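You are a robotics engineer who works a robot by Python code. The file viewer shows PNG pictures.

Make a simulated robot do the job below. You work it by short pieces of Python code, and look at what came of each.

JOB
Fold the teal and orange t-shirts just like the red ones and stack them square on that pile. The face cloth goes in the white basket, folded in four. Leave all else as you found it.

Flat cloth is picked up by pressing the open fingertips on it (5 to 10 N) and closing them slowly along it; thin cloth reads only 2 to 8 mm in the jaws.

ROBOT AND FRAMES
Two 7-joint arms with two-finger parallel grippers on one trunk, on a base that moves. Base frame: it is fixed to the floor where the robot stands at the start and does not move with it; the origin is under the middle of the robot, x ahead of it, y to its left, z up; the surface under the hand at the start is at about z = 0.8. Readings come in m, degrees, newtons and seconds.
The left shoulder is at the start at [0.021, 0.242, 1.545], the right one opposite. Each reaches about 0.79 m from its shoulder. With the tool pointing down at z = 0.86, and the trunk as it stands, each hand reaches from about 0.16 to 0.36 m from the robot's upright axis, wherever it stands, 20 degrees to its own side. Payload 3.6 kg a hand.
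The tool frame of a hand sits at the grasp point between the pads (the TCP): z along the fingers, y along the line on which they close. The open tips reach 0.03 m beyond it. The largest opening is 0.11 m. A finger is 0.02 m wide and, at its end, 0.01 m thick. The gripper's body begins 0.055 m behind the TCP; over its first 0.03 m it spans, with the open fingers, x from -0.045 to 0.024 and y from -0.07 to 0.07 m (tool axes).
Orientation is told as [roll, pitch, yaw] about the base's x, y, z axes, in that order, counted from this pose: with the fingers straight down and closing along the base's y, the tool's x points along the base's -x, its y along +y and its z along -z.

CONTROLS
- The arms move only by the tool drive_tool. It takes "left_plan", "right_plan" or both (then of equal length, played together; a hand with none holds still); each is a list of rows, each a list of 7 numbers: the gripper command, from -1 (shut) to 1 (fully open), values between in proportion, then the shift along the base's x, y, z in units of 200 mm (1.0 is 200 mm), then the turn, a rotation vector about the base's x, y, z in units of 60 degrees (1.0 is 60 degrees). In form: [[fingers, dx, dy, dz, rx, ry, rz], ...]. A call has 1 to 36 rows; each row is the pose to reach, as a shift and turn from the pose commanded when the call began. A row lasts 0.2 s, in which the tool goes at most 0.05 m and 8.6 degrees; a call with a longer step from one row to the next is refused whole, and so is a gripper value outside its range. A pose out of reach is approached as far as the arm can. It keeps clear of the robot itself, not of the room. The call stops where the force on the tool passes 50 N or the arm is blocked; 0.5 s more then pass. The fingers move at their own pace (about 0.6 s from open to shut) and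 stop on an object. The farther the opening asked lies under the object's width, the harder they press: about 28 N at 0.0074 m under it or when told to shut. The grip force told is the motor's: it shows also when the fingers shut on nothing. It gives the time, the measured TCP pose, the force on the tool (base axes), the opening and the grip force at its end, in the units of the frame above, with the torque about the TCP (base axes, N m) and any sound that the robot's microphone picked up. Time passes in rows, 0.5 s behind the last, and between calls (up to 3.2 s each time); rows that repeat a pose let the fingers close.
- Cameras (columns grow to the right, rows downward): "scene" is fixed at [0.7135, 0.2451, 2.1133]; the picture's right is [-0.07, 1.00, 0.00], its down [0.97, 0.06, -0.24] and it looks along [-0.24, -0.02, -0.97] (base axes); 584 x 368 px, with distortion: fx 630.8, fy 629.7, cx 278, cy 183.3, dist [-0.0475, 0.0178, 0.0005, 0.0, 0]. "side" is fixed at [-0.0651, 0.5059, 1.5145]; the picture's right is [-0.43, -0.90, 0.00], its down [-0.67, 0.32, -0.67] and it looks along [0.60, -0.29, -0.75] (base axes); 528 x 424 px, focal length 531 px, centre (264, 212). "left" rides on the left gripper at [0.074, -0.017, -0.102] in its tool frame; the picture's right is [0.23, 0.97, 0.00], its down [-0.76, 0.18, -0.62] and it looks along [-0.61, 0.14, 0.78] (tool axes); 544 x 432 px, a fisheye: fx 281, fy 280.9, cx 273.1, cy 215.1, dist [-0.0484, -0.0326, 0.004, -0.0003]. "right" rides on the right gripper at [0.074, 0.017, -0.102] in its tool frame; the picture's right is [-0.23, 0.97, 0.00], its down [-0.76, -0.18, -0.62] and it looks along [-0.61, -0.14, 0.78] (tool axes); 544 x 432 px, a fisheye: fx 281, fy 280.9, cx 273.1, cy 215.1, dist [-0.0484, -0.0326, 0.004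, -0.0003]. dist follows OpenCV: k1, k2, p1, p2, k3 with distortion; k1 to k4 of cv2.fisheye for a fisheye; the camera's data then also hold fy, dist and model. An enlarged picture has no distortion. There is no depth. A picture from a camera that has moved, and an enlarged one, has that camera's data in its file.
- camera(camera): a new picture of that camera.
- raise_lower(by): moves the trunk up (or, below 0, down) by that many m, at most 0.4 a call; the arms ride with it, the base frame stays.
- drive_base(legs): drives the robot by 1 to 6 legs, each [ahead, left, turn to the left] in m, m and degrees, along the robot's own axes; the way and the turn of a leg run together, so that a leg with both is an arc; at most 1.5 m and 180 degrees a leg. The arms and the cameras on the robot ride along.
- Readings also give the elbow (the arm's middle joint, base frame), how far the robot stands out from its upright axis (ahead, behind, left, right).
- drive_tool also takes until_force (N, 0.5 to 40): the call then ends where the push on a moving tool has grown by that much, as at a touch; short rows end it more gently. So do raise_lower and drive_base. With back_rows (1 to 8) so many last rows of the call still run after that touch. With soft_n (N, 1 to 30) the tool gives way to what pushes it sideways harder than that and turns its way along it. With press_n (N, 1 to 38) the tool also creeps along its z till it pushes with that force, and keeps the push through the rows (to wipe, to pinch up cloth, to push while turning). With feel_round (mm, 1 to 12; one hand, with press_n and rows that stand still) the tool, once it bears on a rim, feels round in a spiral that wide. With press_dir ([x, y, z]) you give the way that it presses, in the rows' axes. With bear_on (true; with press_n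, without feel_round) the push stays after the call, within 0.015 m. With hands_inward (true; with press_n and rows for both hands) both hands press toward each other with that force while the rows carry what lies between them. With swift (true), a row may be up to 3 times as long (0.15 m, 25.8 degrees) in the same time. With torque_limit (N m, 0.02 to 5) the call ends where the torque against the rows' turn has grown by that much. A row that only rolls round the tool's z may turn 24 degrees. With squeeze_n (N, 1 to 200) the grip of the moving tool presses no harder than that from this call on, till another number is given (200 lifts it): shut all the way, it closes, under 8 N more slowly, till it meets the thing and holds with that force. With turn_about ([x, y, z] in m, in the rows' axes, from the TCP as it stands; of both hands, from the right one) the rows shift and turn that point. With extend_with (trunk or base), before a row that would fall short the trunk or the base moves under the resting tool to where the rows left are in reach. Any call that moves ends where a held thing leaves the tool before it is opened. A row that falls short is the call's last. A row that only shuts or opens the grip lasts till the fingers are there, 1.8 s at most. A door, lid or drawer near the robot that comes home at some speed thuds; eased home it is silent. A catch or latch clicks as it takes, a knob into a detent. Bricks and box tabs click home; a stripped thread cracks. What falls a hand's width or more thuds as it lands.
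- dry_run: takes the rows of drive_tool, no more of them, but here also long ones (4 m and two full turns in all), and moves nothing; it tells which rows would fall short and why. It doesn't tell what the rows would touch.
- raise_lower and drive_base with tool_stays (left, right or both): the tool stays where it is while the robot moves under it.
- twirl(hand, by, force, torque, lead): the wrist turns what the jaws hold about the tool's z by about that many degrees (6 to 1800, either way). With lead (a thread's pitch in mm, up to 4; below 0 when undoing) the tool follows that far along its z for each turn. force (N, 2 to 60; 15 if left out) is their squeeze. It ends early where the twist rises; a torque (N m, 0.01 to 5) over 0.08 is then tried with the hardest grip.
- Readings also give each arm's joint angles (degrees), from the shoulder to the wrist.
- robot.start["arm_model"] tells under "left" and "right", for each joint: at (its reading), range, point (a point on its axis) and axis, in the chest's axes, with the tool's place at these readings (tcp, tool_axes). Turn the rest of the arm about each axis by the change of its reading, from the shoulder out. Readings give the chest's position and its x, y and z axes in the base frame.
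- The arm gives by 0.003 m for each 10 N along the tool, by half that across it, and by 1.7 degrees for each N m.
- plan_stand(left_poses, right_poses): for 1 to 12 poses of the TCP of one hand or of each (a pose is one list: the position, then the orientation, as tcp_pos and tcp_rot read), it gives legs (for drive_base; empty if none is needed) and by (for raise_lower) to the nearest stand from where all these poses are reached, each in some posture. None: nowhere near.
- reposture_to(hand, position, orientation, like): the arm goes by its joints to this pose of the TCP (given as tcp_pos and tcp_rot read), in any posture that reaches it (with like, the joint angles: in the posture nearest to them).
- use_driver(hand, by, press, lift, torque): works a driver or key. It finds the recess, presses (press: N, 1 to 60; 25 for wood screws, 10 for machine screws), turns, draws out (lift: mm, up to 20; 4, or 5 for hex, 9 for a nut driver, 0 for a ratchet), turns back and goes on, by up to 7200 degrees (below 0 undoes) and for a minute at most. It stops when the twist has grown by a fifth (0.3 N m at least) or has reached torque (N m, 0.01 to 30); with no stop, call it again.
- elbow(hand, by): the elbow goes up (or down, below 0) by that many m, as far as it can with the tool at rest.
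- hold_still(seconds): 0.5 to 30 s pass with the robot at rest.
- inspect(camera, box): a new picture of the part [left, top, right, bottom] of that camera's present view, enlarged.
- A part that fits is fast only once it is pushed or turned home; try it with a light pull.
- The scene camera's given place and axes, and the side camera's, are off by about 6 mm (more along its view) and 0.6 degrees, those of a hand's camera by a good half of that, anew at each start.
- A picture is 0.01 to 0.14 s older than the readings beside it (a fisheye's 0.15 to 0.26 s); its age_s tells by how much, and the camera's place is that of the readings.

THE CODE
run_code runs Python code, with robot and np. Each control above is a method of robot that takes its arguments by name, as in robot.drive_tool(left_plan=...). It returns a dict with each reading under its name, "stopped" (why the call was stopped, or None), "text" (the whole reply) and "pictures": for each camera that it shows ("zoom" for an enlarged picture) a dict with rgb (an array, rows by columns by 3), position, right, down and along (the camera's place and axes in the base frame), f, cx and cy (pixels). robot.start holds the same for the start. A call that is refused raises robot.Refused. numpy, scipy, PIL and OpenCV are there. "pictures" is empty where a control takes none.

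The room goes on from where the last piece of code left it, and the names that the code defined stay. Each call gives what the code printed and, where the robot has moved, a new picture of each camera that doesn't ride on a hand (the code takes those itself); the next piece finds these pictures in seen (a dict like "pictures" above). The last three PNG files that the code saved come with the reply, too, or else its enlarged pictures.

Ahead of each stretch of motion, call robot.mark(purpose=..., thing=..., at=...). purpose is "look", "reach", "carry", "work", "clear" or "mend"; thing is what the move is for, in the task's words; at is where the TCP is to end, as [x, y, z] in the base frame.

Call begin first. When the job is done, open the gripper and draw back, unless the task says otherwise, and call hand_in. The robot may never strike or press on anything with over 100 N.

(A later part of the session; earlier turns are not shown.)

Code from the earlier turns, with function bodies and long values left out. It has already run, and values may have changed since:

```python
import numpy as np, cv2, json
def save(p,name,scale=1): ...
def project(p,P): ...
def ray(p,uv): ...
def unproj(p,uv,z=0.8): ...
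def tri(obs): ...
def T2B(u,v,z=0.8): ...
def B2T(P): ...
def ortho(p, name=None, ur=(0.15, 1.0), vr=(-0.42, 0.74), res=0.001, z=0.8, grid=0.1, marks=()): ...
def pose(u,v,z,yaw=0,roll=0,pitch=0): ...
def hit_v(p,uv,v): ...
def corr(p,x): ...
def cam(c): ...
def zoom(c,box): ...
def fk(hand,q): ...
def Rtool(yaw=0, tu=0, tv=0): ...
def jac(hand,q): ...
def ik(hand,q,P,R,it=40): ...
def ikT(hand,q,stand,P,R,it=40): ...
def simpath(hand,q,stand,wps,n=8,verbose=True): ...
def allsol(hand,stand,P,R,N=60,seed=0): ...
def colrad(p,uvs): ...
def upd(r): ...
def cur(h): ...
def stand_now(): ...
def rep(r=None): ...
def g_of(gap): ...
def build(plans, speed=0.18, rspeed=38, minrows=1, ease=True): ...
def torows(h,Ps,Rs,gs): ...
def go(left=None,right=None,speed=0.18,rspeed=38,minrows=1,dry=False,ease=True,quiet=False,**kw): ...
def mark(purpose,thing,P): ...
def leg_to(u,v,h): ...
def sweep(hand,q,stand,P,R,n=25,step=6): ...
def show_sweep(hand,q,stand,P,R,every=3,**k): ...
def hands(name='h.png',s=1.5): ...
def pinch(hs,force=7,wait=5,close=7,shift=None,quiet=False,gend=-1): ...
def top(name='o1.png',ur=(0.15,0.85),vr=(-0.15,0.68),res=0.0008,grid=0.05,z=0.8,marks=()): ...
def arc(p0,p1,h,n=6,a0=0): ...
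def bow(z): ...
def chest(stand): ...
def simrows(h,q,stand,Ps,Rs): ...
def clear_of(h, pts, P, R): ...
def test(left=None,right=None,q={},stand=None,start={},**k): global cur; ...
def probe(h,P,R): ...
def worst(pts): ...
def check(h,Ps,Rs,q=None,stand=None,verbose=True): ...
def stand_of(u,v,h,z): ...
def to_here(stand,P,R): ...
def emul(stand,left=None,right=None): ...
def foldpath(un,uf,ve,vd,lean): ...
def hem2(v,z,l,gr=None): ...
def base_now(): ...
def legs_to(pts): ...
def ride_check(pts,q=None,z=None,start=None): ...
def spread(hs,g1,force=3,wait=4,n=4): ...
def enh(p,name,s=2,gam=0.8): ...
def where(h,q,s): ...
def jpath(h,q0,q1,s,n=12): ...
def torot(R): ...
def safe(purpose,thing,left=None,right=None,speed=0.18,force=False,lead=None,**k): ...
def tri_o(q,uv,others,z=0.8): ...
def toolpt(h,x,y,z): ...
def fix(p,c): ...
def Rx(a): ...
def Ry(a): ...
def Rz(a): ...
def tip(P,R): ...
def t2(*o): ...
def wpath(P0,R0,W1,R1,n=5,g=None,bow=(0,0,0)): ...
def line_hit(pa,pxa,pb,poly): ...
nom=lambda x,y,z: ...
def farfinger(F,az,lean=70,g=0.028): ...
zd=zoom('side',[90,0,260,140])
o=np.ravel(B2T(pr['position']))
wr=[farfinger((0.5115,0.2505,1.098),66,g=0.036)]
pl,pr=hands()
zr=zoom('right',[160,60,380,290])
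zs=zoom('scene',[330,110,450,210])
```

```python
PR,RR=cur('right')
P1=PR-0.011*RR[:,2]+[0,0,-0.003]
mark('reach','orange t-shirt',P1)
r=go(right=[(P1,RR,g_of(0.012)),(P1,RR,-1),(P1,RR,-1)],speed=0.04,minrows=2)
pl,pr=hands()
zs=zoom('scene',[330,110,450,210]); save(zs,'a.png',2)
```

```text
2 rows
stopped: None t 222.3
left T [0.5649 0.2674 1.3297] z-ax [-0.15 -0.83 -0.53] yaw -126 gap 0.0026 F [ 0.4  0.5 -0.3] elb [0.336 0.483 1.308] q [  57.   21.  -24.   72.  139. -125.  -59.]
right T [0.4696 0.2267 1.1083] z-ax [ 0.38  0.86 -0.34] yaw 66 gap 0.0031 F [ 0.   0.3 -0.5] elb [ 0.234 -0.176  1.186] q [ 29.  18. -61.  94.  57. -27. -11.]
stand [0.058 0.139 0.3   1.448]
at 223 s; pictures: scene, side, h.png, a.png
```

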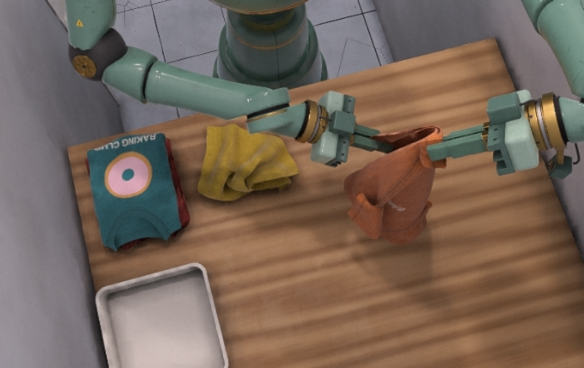

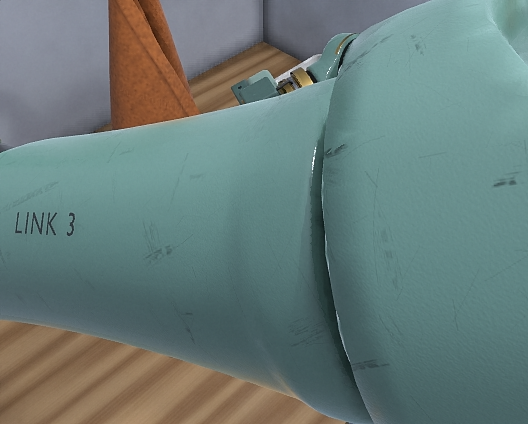

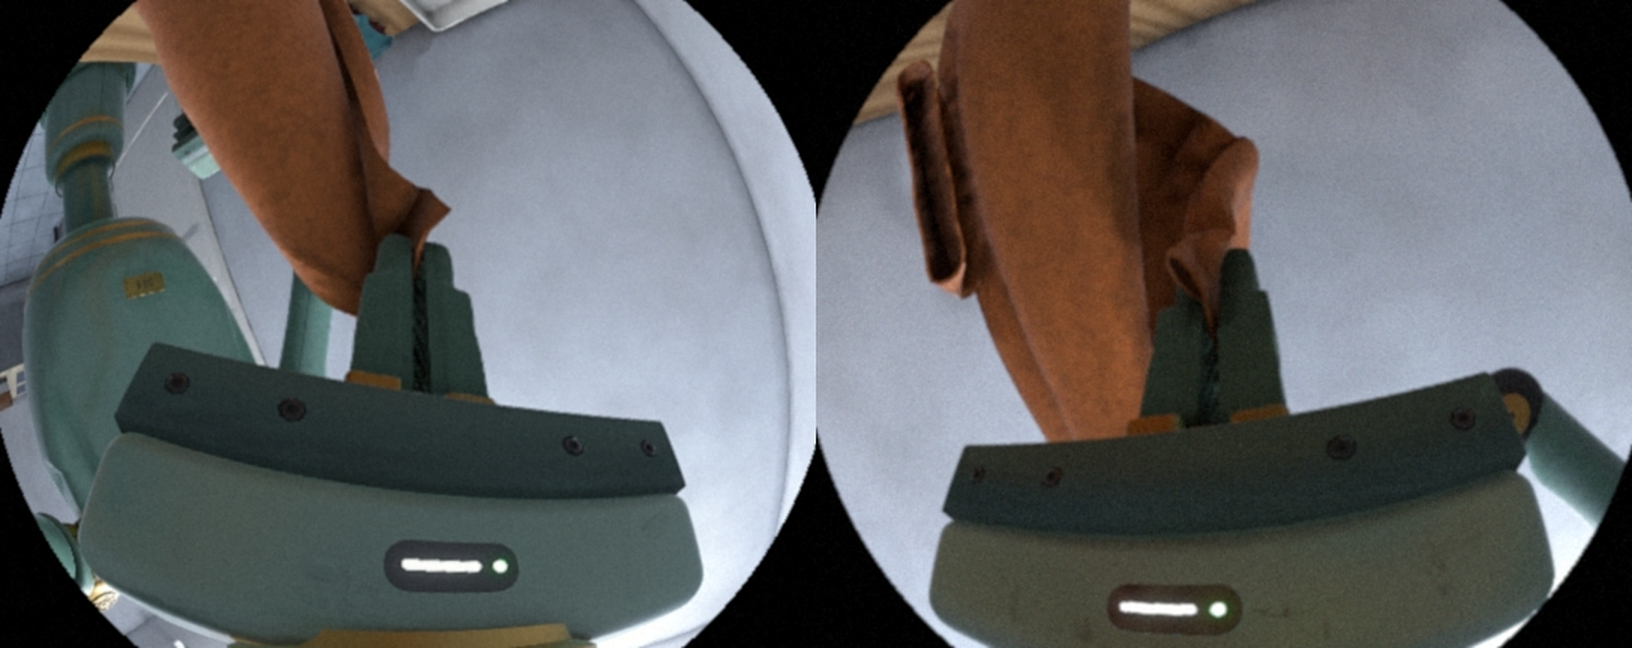

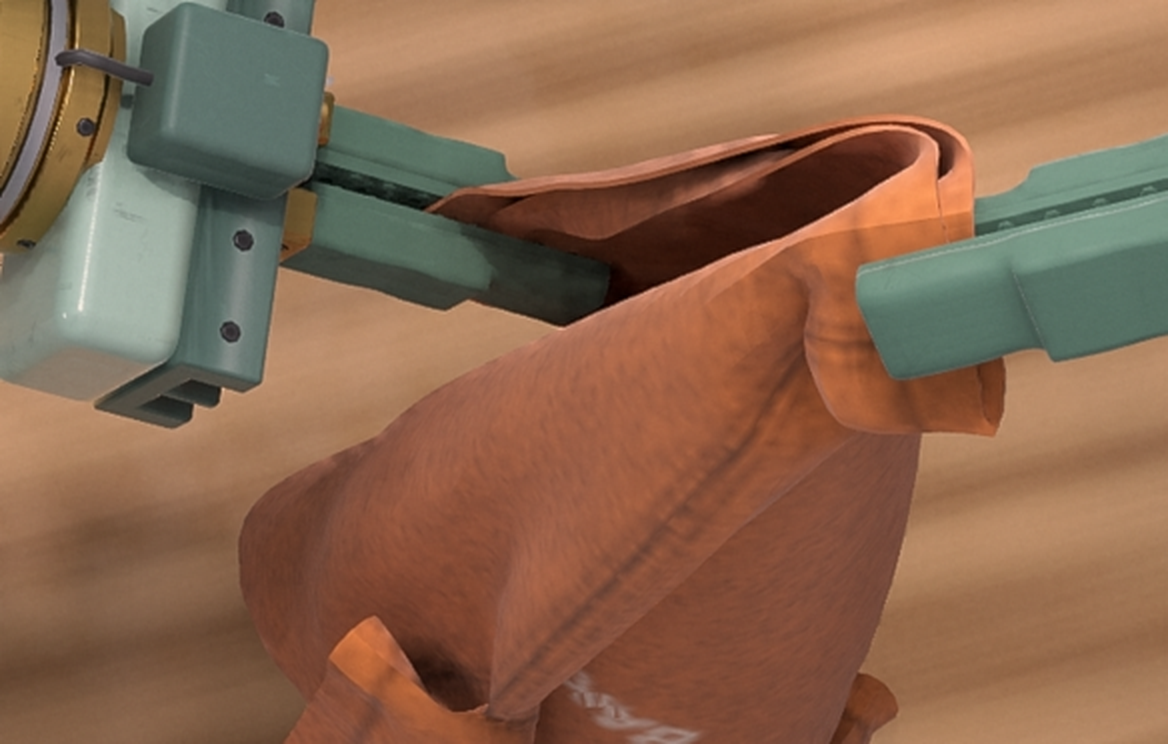

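```python
PL,RL=cur('left'); PR,RR=cur('right')
RL1=Rtool(-90,55,0); RR1=Rtool(90,55,0)
VC=0.295
wl=wpath(PL,RL,np.array((0.61,VC+0.125,1.30))-0.19*RL1[:,2],RL1,n=5,bow=(0.03,-0.01,0))
wr=wpath(PR,RR,np.array((0.61,VC-0.125,1.30))-0.19*RR1[:,2],RR1,n=5,bow=(-0.02,-0.02,0))
for a,b in zip(wl,wr): print(np.round(a[0],3),np.round(b[0],3),round(np.linalg.norm(a[0]+0.015*a[1][:,2]-b[0]-0.01*b[1][:,2]),3))
ok,qq=test(left=wl,right=wr)
def lay(vh,sg,uend=0.265):
    pts=[(0.60,1.25,55),(0.555,1.16,55),(0.49,1.07,52),(0.42,0.985,46),(0.345,0.91,38),(0.29,0.86,30),(uend,0.84,25)]
    return [((u,vh,z),Rtool(sg*90,l,0),None) for u,z,l in pts]
for (bu,bv,zt) in ((-0.04,0.14,1.448),(-0.04,0.17,1.448),(-0.04,0.17,1.38),(-0.06,0.17,1.35)):
    s=stand_of(bu,bv,0.3,zt); print('--',bu,bv,zt)
    test(left=[((0.61,VC+0.14,1.29),RL1,None)]+lay(VC+0.14,-1),right=[((0.61,VC-0.14,1.29),RR1,None)]+lay(VC-0.14,1),q=qq,stand=s,start={'left':(wl[-1][0]+[bu-0.05,bv-0.14,zt-1.448],RL1),'right':(wr[-1][0]+[bu-0.05,bv-0.14,zt-1.448],RR1)})
```

```text
[0.605 0.27  1.309] [0.485 0.211 1.127] 0.217
[0.634 0.289 1.295] [0.508 0.196 1.154] 0.202
[0.646 0.322 1.289] [0.537 0.182 1.191] 0.195
[0.639 0.367 1.291] [0.572 0.172 1.24 ] 0.208
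[0.61 0.42 1.3 ] [0.61 0.17 1.3 ] 0.25
left OK err 0.000 mg [100.  41. 125.  31.  31.  41. 110.] wall 0.056 elb 0.051 worst -0.064 low 1.158 q [  34.   27.  -14.  113.   50. -100.  -37.] elb [0.251 0.519 1.228]
right OK err 0.000 mg [ 93.  22.  88.  39. 112.  52. 163.] wall 0.123 elb 0.118 worst 0.088 low 1.060 q [  58.   -1.  -57.   90.   38. -112.    4.] elb [ 0.35  -0.074  1.293]
-- -0.04 0.14 1.448
left BAD err 0.000 mg [ 56.  47. 122.  39. 116.  69. 122.] wall 0.053 elb 0.048 worst -0.053 low 0.860 q [-10.  28. -25.  85.  20. -47. -47.] elb [-0.047  0.516  1.166]
right OK err 0.000 mg [ 88.  22.  63.  61. 126.  60. 153.] wall 0.195 elb 0.190 worst 0.183 low 0.860 q [ 22.   2. -84.  63.  16. -71.  16.] elb [ 0.103 -0.082  1.158]
-- -0.04 0.17 1.448
left BAD err 0.000 mg [ 57.  44. 117.  39. 117.  68. 126.] wall 0.034 elb 0.029 worst -0.080 low 0.860 q [ -9.  26. -30.  86.  16. -50. -41.] elb [-0.041  0.537  1.162]
right OK err 0.000 mg [ 87.  24.  64.  59. 126.  59. 155.] wall 0.198 elb 0.193 worst 0.185 low 0.860 q [ 21.   7. -83.  68.  15. -71.  15.] elb [ 0.098 -0.081  1.155]
-- -0.04 0.17 1.38
left BAD err 0.000 mg [ 53.  44. 121.  35. 113.  62. 129.] wall 0.012 elb 0.007 worst -0.085 low 0.860 q [-13.  31. -26. 104.  23. -64. -36.] elb [-0.056  0.563  1.109]
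right OK err 0.000 mg [ 86.  23.  69.  50. 121.  54. 156.] wall 0.181 elb 0.176 worst 0.168 low 0.860 q [ 20.  12. -78.  88.  22. -89.  16.] elb [ 0.098 -0.111  1.087]
-- -0.06 0.17 1.35
left BAD err 0.000 mg [ 55.  42. 122.  32. 111.  60. 129.] wall 0.006 elb 0.001 worst -0.088 low 0.860 q [-11.  33. -25. 109.  28. -71. -35.] elb [-0.063  0.569  1.081]
right OK err 0.000 mg [ 88.  22.  73.  48. 119.  52. 158.] wall 0.180 elb 0.175 worst 0.165 low 0.860 q [ 22.  13. -74.  93.  26. -95.  14.] elb [ 0.088 -0.114  1.059]
at 223 s; pictures: none, as the robot has not moved
```

```python
RL1=Rtool(-90,60,8); RR1=Rtool(90,60,0)
VC=0.285
wl=wpath(PL,RL,np.array((0.70,VC+0.125,1.30))-0.19*RL1[:,2],RL1,n=5,bow=(0.01,-0.01,0))
wr=wpath(PR,RR,np.array((0.70,VC-0.125,1.30))-0.19*RR1[:,2],RR1,n=5,bow=(-0.02,-0.03,0))
for a,b in zip(wl,wr): print(np.round(a[0],3),np.round(b[0],3),round(np.linalg.norm(a[0]+0.015*a[1][:,2]-b[0]-0.01*b[1][:,2]),3))
ok,qq=test(left=wl,right=wr)
def lay(vh,sg,uend=0.265,tv=0):
    pts=[(0.69,1.24,60),(0.63,1.15,56),(0.56,1.06,50),(0.48,0.975,42),(0.39,0.90,32),(0.325,0.858,22),(uend,0.838,15)]
    return [((u,vh,z),Rtool(sg*90,l,tv),None) for u,z,l in pts]
for (bu,bv,zt) in ((0.05,0.14,1.448),(0.02,0.125,1.448),(0.02,0.125,1.40)):
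    s=stand_of(bu,bv,0.3,zt); print('--',bu,bv,zt)
    test(left=[((0.70,0.435,1.29),RL1,None)]+lay(0.435,-1,0.27,8),right=[((0.70,0.155,1.29),RR1,None)]+lay(0.155,1,0.285),q=qq,stand=s,start={'left':(wl[-1][0]+[bu-0.05,bv-0.14,zt-1.448],RL1),'right':(wr[-1][0]+[bu-0.05,bv-0.14,zt-1.448],RR1)})
```

```text
[0.614 0.266 1.304] [0.504 0.202 1.125] 0.209
[0.656 0.283 1.288] [0.545 0.181 1.152] 0.193
[0.687 0.315 1.282] [0.593 0.165 1.19 ] 0.192
[0.703 0.359 1.287] [0.645 0.157 1.239] 0.212
[0.7  0.41 1.3 ] [0.7  0.16 1.3 ] 0.252
left OK err 0.000 mg [110.  38. 125.  53.  31.  41. 106.] wall 0.097 elb 0.092 worst -0.008 low 1.178 q [ 44.  19. -20.  91.  29. -84. -47.] elb [0.3   0.472 1.248]
right OK err 0.000 mg [ 94.  21.  87.  45. 111.  77. 163.] wall 0.121 elb 0.116 worst 0.086 low 1.058 q [ 66.  -2. -60.  68.  29. -86.  -6.] elb [ 0.368 -0.067  1.332]
-- 0.05 0.14 1.448
left OK err 0.000 mg [ 46.  44. 122.  45. 133.  83. 123.] wall 0.063 elb 0.058 worst -0.036 low 0.866 q [-20.  27. -25.  94.  16. -64. -37.] elb [-0.002  0.512  1.173]
right OK err 0.000 mg [ 82.  22.  66.  65. 135.  79. 156.] wall 0.191 elb 0.186 worst 0.180 low 0.873 q [ 16.   4. -81.  71.  23. -79.  13.] elb [ 0.161 -0.095  1.146]
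-- 0.02 0.125 1.448
left OK err 0.000 mg [ 51.  43. 123.  51. 134.  85. 119.] wall 0.075 elb 0.070 worst -0.016 low 0.866 q [-15.  28. -24.  90.  20. -64. -41.] elb [-0.01   0.5    1.169]
right OK err 0.000 mg [ 85.  17.  68.  51. 136.  83. 159.] wall 0.201 elb 0.196 worst 0.191 low 0.873 q [ 19.  -0. -79.  64.  24. -76.  10.] elb [ 0.147 -0.087  1.152]
-- 0.02 0.125 1.4
left OK err 0.000 mg [ 47.  42. 127.  41. 130.  80. 119.] wall 0.063 elb 0.058 worst -0.035 low 0.866 q [-19.  30. -20. 103.  25. -74. -39.] elb [-0.025  0.512  1.132]
right OK err 0.000 mg [ 84.  17.  71.  54. 133.  74. 158.] wall 0.185 elb 0.180 worst 0.174 low 0.873 q [ 18.   4. -76.  79.  29. -90.  12.] elb [ 0.145 -0.108  1.101]
at 223 s; pictures: none, as the robot has not moved
```

```python
r=safe('work','orange t-shirt',left=wl,right=wr,lead='right')
pl,pr=hands()
zs=zoom('scene',[330,130,584,330]); save(zs,'a.png',2)
```

```text
left OK err 0.000 mg [110.  38. 125.  53.  31.  41. 106.] wall 0.097 elb 0.092 worst -0.008 low 1.178 q [ 44.  19. -20.  91.  29. -84. -47.] elb [0.3   0.472 1.248]
right OK err 0.000 mg [ 94.  21.  87.  45. 111.  77. 163.] wall 0.121 elb 0.116 worst 0.086 low 1.058 q [ 66.  -2. -60.  68.  29. -86.  -6.] elb [ 0.368 -0.067  1.332]
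12 rows; every row is in reach
12 rows
stopped: None t 225.6
left T [0.7005 0.4106 1.3002] z-ax [ 0.86  0.12 -0.49] yaw -98 gap 0.0026 F [0.3 0.3 0.6] elb [0.299 0.471 1.249] q [ 44.  18. -20.  91.  29. -84. -48.]
right T [0.7003 0.1597 1.2998] z-ax [ 0.87 -0.   -0.5 ] yaw 90 gap 0.0031 F [-0.1  0.5 -0.9] elb [ 0.368 -0.067  1.332] q [ 66.  -2. -60.  68.  29. -87.  -6.]
stand [0.058 0.139 0.2   1.449]
at 227 s; pictures: scene, side, h.png, a.png
```

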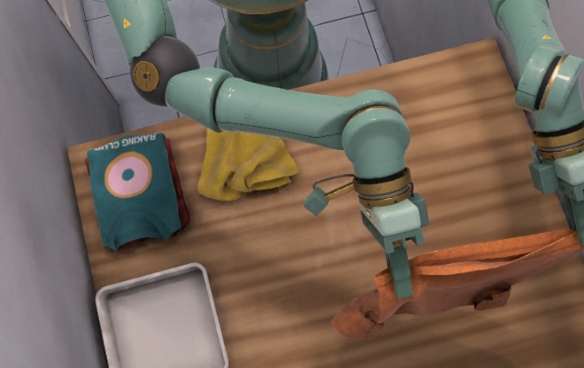

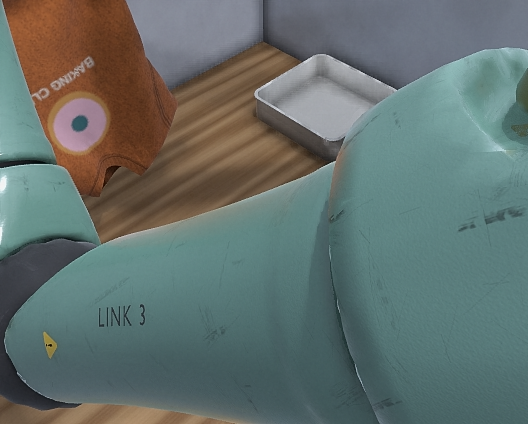

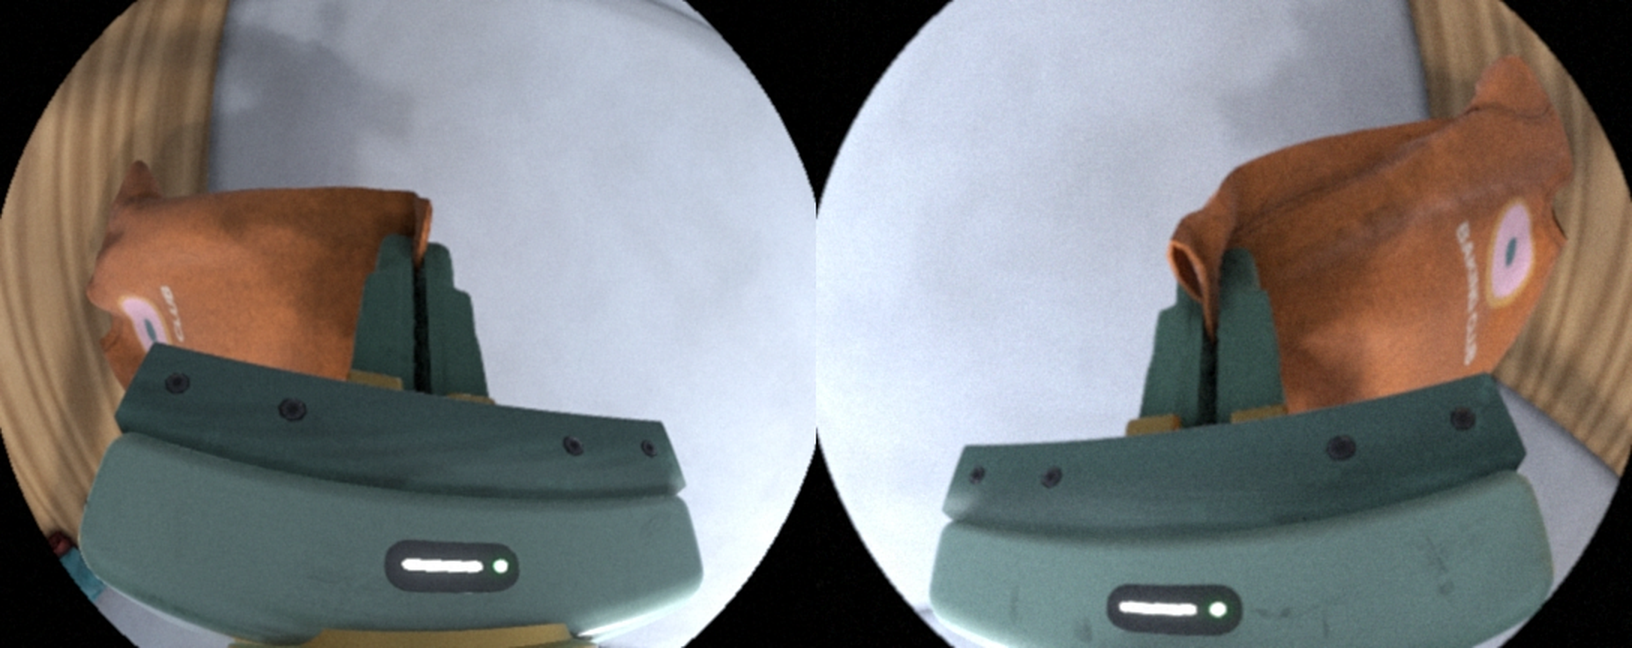

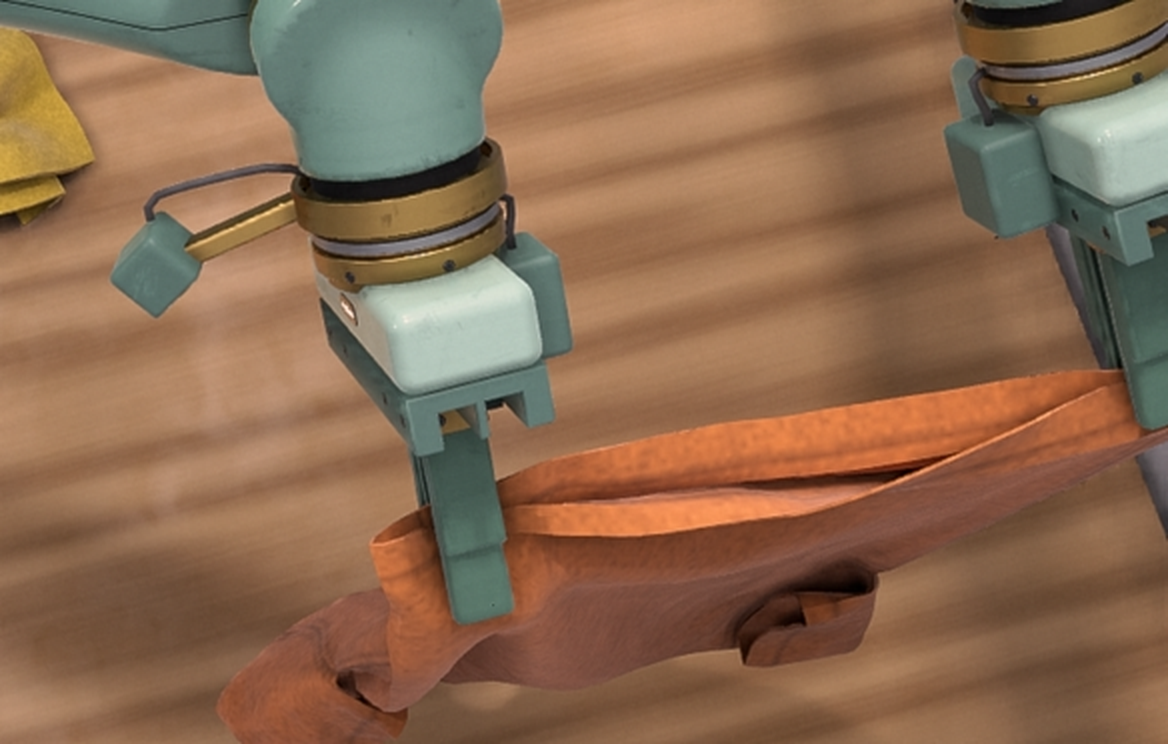

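```python
zd=zoom('side',[0,0,240,220]); save(zd,'a.png',2)
zr=zoom('right',[330,20,544,260]); enh(zr,'b.png',2)
zl=zoom('left',[20,80,220,280]); enh(zl,'c.png',2)
```

```text
at 229 s; pictures: a.png, b.png, c.png
```

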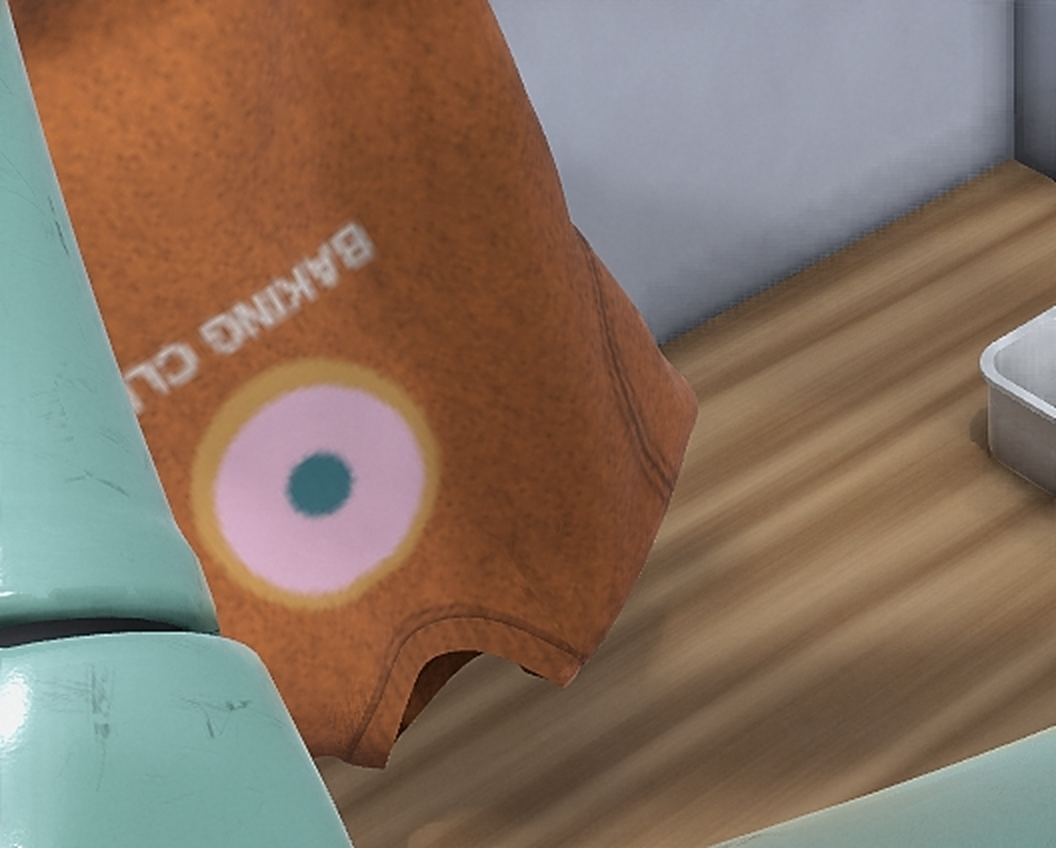

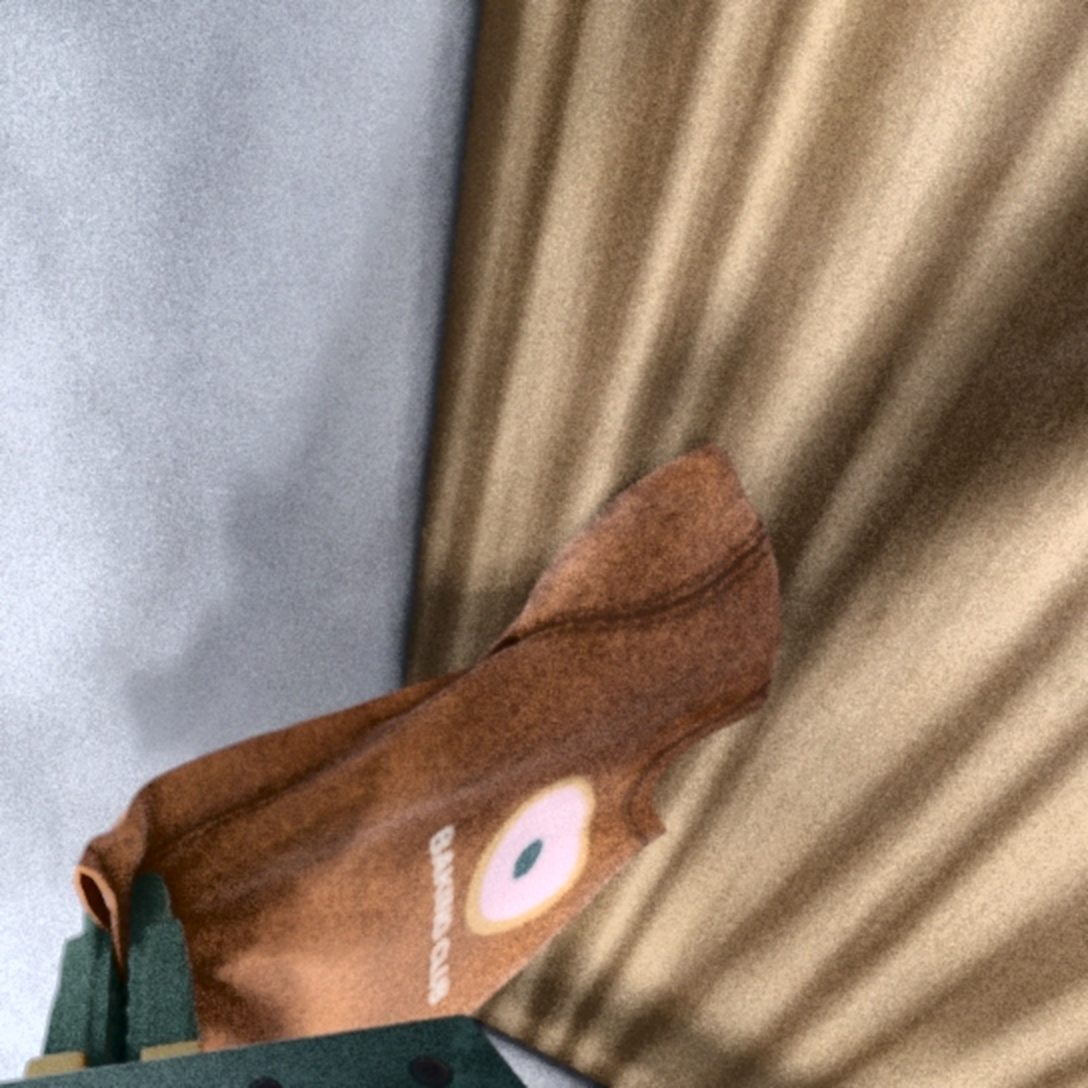

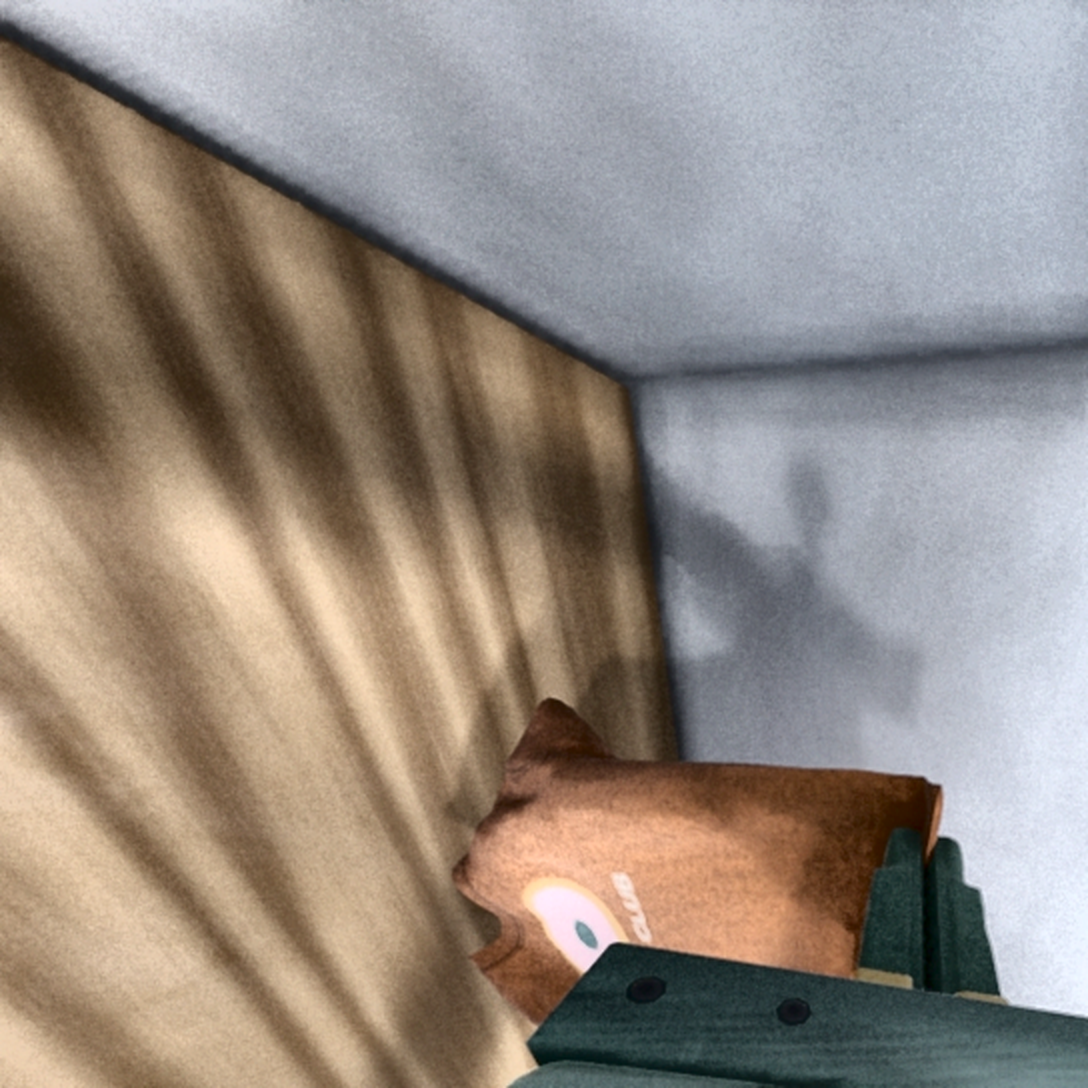

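```python
print('neck R',t2((zd,568,685),(zr,765,705)))
print('neck L',t2((zd,385,767),(zr,664,832)),t2((zd,385,767),(zl,458,880)))
print('print centre',t2((zd,320,485),(zr,527,858)),t2((zd,320,485),(zl,586,935)))
print('R armpit',t2((zd,572,225),(zr,495,652)))
print('R shoulder seam',t2((zd,672,495),(zr,768,545)))
print('R sleeve bend',t2((zd,697,405),(zr,712,448)))
```

```text
neck R (array([0.6782, 0.2044, 0.914 ]), [0.0008, 0.0008])
neck L (array([0.6914, 0.2838, 0.9137]), [0.0004, 0.0004]) (array([0.7039, 0.2731, 0.9057]), [0.0077, 0.0077])
print centre (array([0.7197, 0.261 , 1.0274]), [0.0017, 0.0017]) (array([0.7287, 0.257 , 1.0238]), [0.0025, 0.0025])
R armpit (array([0.7317, 0.1338, 1.0785]), [0.005, 0.005])
R shoulder seam (array([0.6953, 0.1275, 0.9603]), [0.0002, 0.0002])
R sleeve bend (array([0.7235, 0.089 , 0.9712]), [0.0002, 0.0002])
at 229 s; pictures: none, as the robot has not moved
```

```python
def lay(vh,sg,tv=0,dz=0.0):
    pts=[(0.715,1.225,60),(0.675,1.185,60),(0.60,1.13,56),(0.52,1.055,50),(0.44,0.97,42),(0.37,0.898,31),(0.32,0.858,21),(0.283,0.839,14)]
    out=[]
    for u,z,l in pts:
        R=Rtool(sg*90,l,tv)
        k=np.clip((z-0.84)/0.12,0,1)   # deeper grip: along the fingers while hanging, along the table at the end
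        off=dz*(k*R[:,2]+(1-k)*np.array([1,0,0]))
        out.append((np.array((u,vh,z))+off,R,None))
    return out
wl=lay(0.418,-1,7); wr=lay(0.167,1,0,0.015)
ok,qq=test(left=wl,right=wr)
r=go(left=wl,right=wr,dry=True)
```

```text
left OK err 0.000 mg [ 49.  42. 121.  37. 137.  85. 123.] wall 0.063 elb 0.058 worst -0.043 low 0.870 q [-17.  25. -26.  93.  18. -67. -37.] elb [0.011 0.503 1.168]
right OK err 0.000 mg [ 83.  16.  67.  46. 137.  77. 155.] wall 0.199 elb 0.194 worst 0.187 low 0.875 q [ 17.   1. -80.  67.  25. -78.  11.] elb [ 0.17 -0.08  1.15]
19 rows; every row is in reach
at 229 s; pictures: scene, side
```

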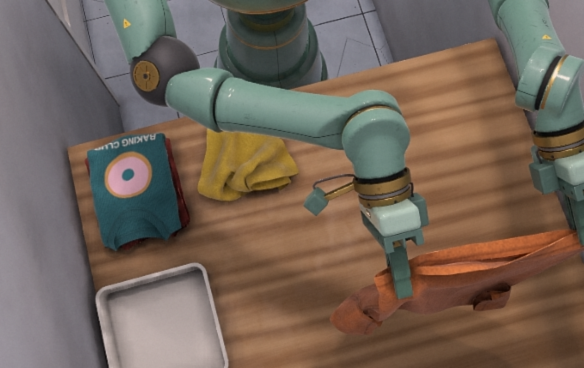

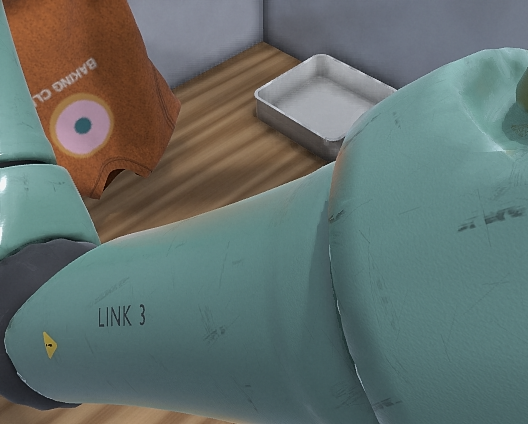

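```python
r=safe('work','orange t-shirt',left=wl,right=wr,speed=0.16,lead='left')
q=top('o1.png',ur=(0.15,0.85),vr=(-0.1,0.66))
pl,pr=hands()
```

```text
left OK err 0.000 mg [ 49.  42. 121.  37. 136.  84. 123.] wall 0.063 elb 0.058 worst -0.043 low 0.870 q [-17.  25. -26.  93.  18. -67. -37.] elb [0.011 0.503 1.168]
right OK err 0.000 mg [ 83.  16.  67.  47. 137.  77. 155.] wall 0.199 elb 0.194 worst 0.186 low 0.875 q [ 17.   1. -80.  67.  25. -78.  11.] elb [ 0.17 -0.08  1.15]
22 rows; every row is in reach
22 rows
stopped: None t 233.9
left T [0.2813 0.4166 0.8409] z-ax [ 0.25  0.12 -0.96] yaw -91 gap 0.0027 F [1.3 0.8 4.2] elb [0.007 0.499 1.168] q [-18.  25. -25.  93.  17. -67. -38.]
right T [0.297  0.1674 0.8399] z-ax [ 0.24  0.   -0.97] yaw 90 gap 0.003 F [ 0.4 -0.1  0.1] elb [ 0.17  -0.081  1.15 ] q [ 17.   1. -80.  67.  25. -78.  11.]
stand [0.058 0.139 0.2   1.449]
at 234 s; pictures: scene, side, o1.png, h.png
```

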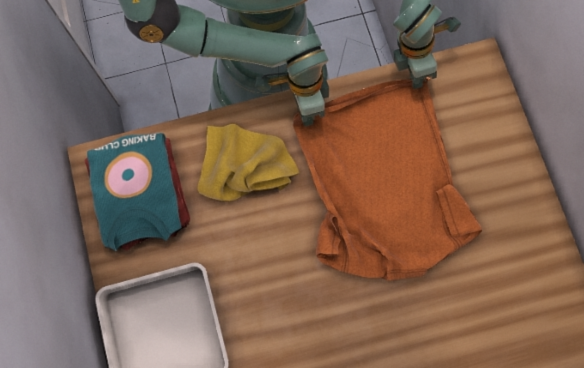

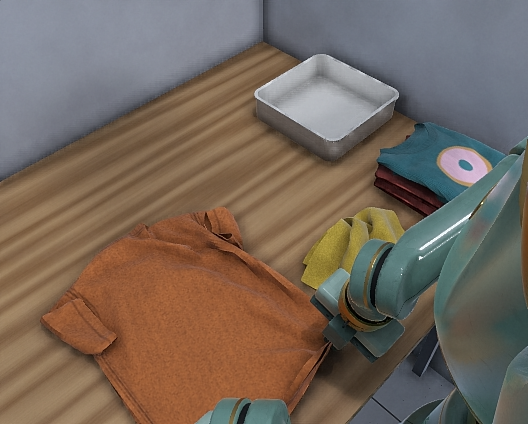

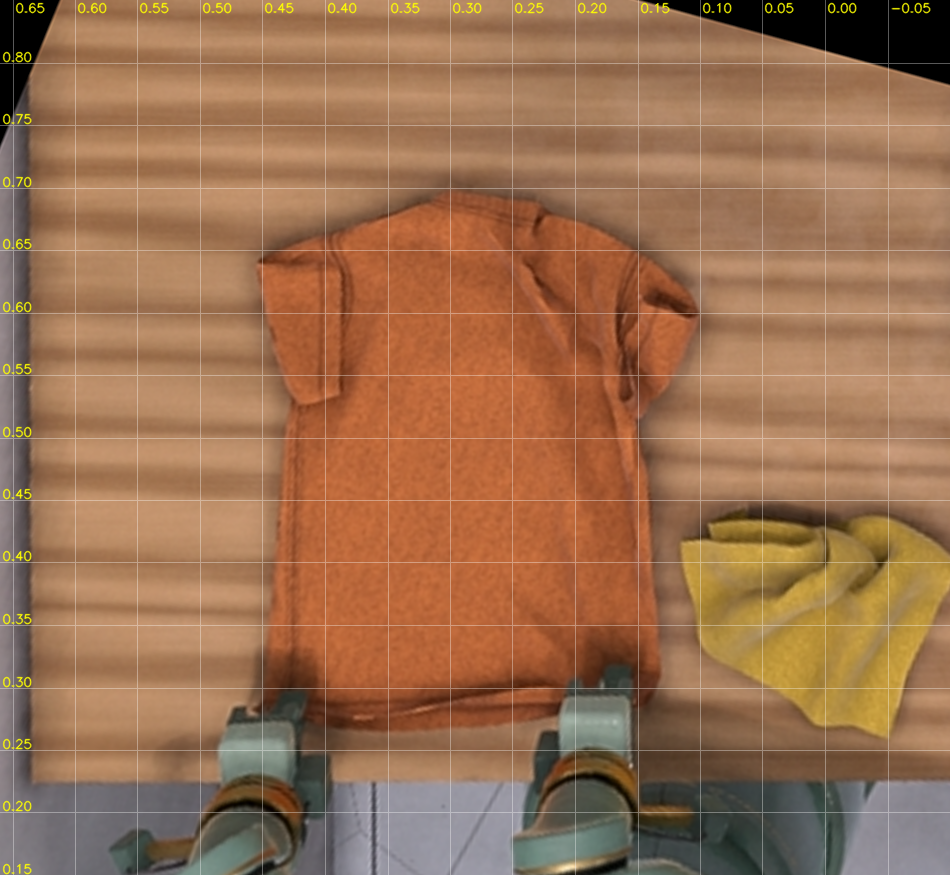

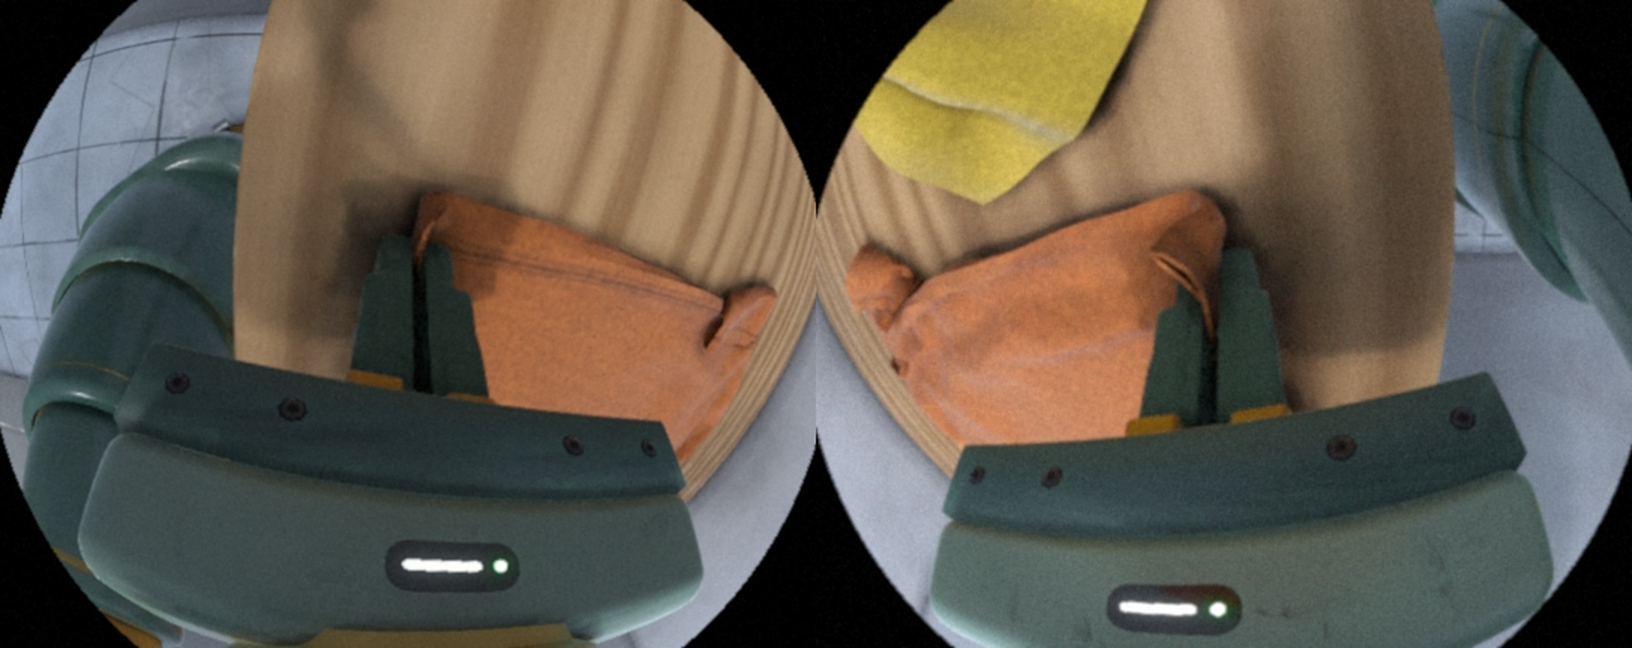

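```python
q=top('o1.png',ur=(0.45,0.75),vr=(0.05,0.52),res=0.0004,grid=0.05,z=0.805)
zd=zoom('side',[130,180,280,300]); save(zd,'a.png',2)
zd2=zoom('side',[20,260,160,380]); save(zd2,'b.png',2)
```

```text
at 234 s; pictures: o1.png, a.png, b.png
```

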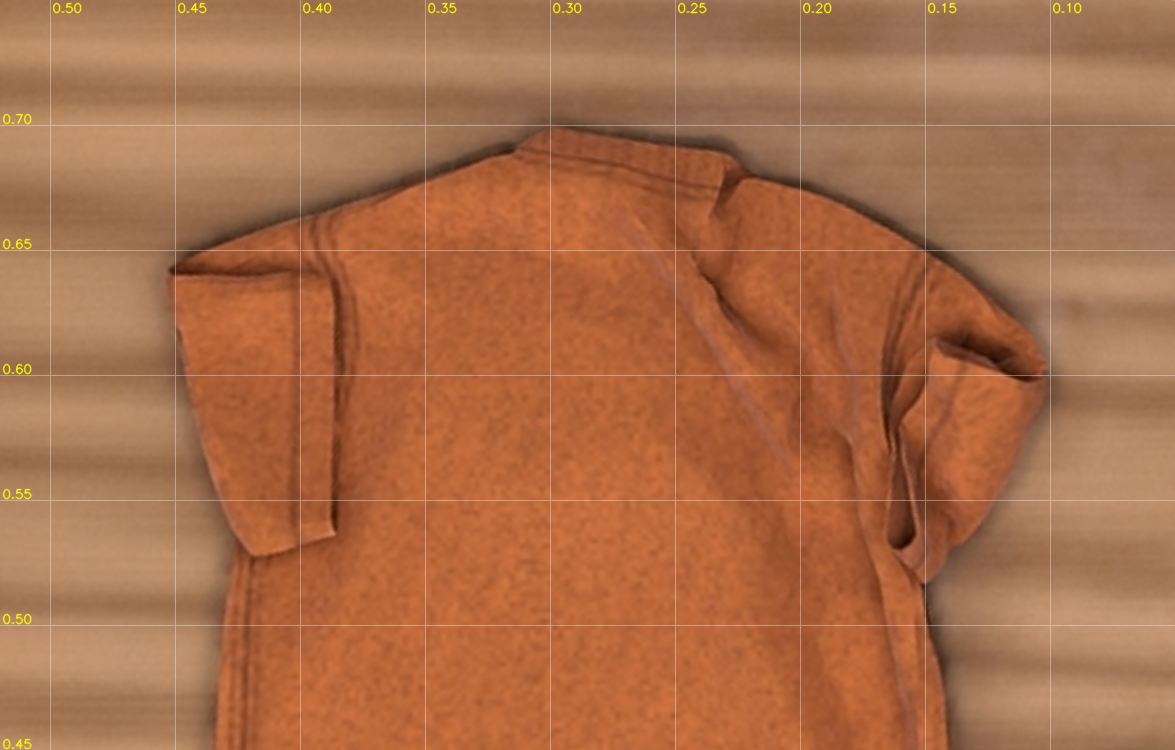

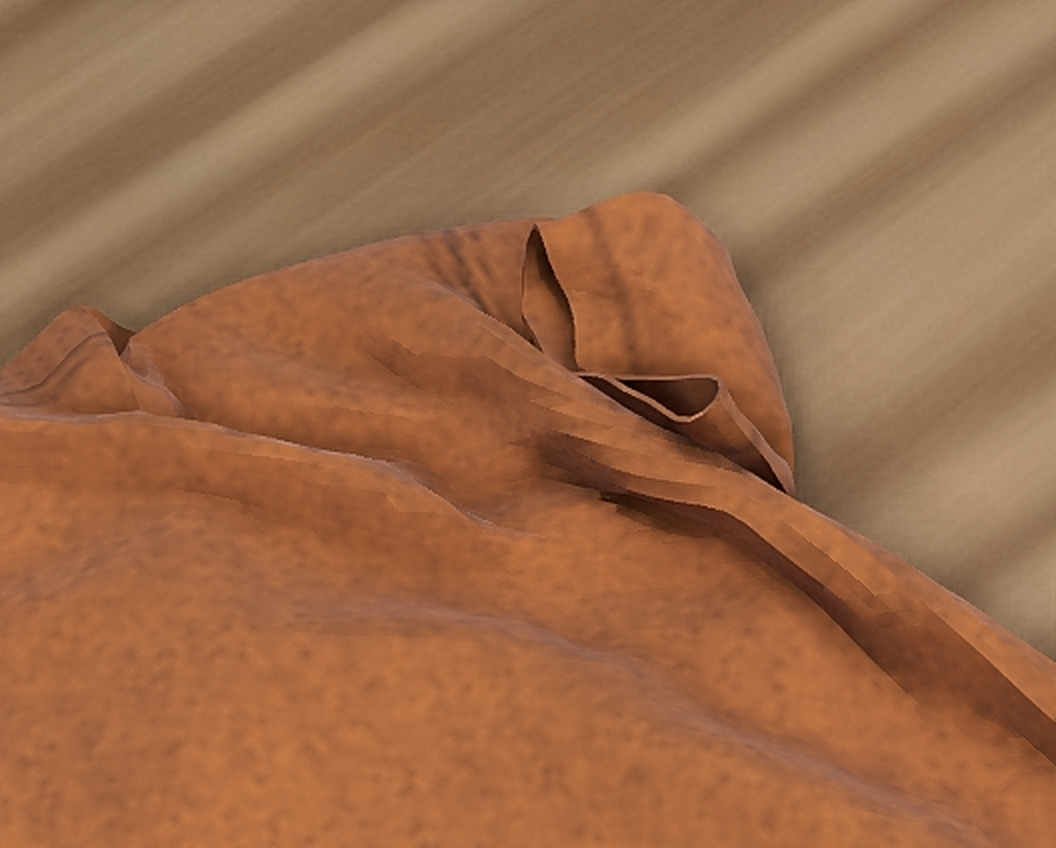

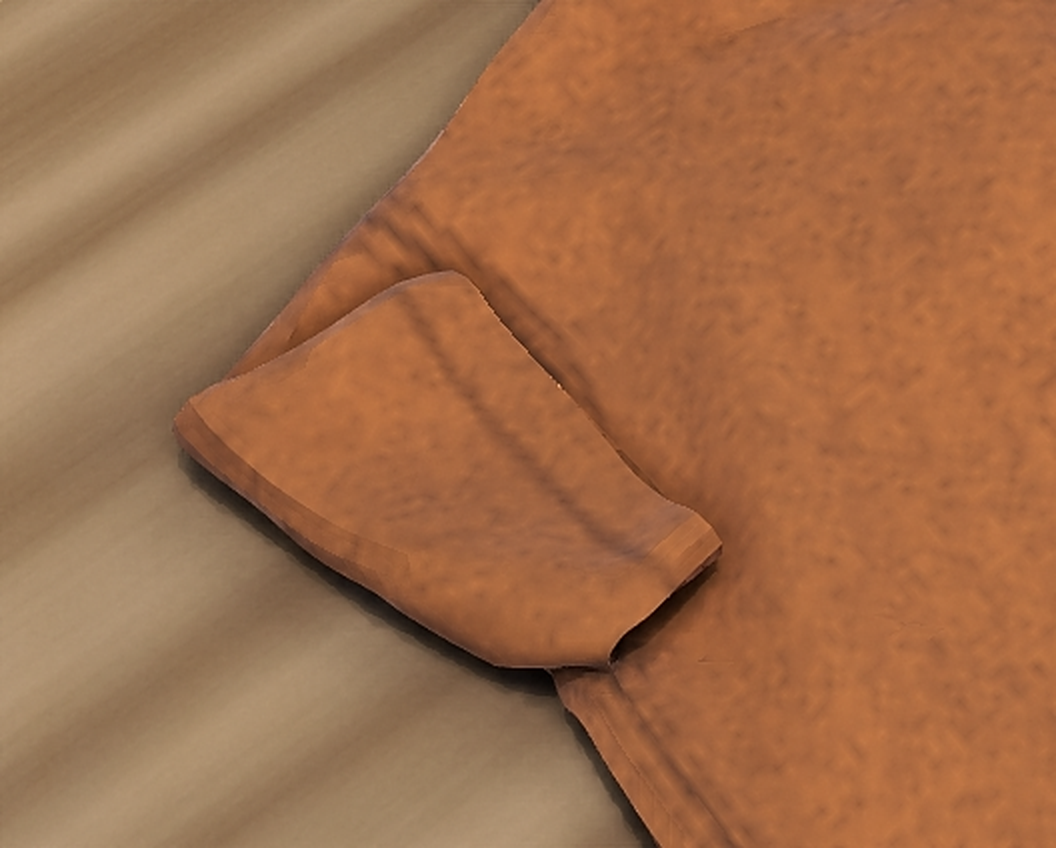

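```python
def to(uv,pic,px):
    r=tri_o(q,uv,[(pic,(px[0]/2,px[1]/2))],z=0.805); return r
for nm,uv,pic,px in (('R top corner',(0.615,0.146),zd,(535,226)),('R underarm loop',(0.531,0.159),zd,(717,385)),('R mid edge',(0.578,0.163),zd,(577,370)),('R fold top',(0.598,0.104),zd,(665,197)),('R ridge',(0.575,0.18),zd,(560,385)),('R ridge2',(0.635,0.238),zd,(190,420)),
                     ('L top corner',(0.637,0.388),zd2,(455,272)),('L underarm corner',(0.537,0.386),zd2,(720,545)),('L fold top',(0.640,0.452),zd2,(185,405)),('L fold low',(0.528,0.42),zd2,(500,665)),('L seam',(0.662,0.393),zd2,(385,205))):
    print(nm,to(uv,pic,px))
```

```text
R top corner (array([0.6173, 0.1423, 0.8303]), [0.0008, 0.0008])
R underarm loop (array([0.5379, 0.1532, 0.8469]), [0.0004, 0.0004])
R mid edge (array([0.5804, 0.1607, 0.8224]), [0.0, 0.0])
R fold top (array([0.6031, 0.1058, 0.8241]), [0.0044, 0.0044])
R ridge (array([0.5764, 0.1734, 0.8307]), [0.0036, 0.0036])
R ridge2 (array([0.6361, 0.2348, 0.8196]), [0.0005, 0.0005])
L top corner (array([0.6369, 0.3871, 0.8063]), [0.0006, 0.0006])
L underarm corner (array([0.5376, 0.3844, 0.8094]), [0.0003, 0.0003])
L fold top (array([0.6408, 0.4471, 0.8169]), [0.0007, 0.0007])
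L fold low (array([0.5347, 0.4242, 0.8193]), [0.0096, 0.0096])
L seam (array([0.6616, 0.3901, 0.8094]), [0.0017, 0.0017])
at 234 s; pictures: none, as the robot has not moved
```

```python
g3=g_of(0.03)
wl=[((0.281,0.417,0.846),Rtool(-90,12,7),g3),((0.248,0.417,0.845),Rtool(-90,4,7),g3),((0.25,0.417,0.875),Rtool(-90,4,7),g3),((0.30,0.417,0.93),Rtool(-80,10,5),g3)]
wr=[((0.297,0.167,0.844),Rtool(90,12,0),g3),((0.256,0.163,0.842),Rtool(90,-3,0),g3),((0.26,0.16,0.875),Rtool(90,-2,0),g3),((0.31,0.15,0.93),Rtool(80,8,0),g3)]
ok,qq=test(left=wl,right=wr)
r=go(left=wl,right=wr,dry=True,speed=0.1)
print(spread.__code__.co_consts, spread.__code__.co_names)
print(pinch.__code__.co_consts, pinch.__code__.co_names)
```

```text
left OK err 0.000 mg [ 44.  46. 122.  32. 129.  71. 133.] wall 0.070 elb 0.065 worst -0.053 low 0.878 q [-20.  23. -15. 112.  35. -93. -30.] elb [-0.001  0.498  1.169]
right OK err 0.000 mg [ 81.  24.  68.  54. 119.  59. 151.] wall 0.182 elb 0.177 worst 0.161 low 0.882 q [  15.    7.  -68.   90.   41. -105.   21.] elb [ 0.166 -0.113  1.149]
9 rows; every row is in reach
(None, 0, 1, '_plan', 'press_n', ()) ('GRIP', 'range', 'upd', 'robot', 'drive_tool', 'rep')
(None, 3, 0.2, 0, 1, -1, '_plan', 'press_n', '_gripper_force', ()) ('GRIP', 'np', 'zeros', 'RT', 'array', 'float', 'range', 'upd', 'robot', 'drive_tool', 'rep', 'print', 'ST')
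at 234 s; pictures: scene, side
```

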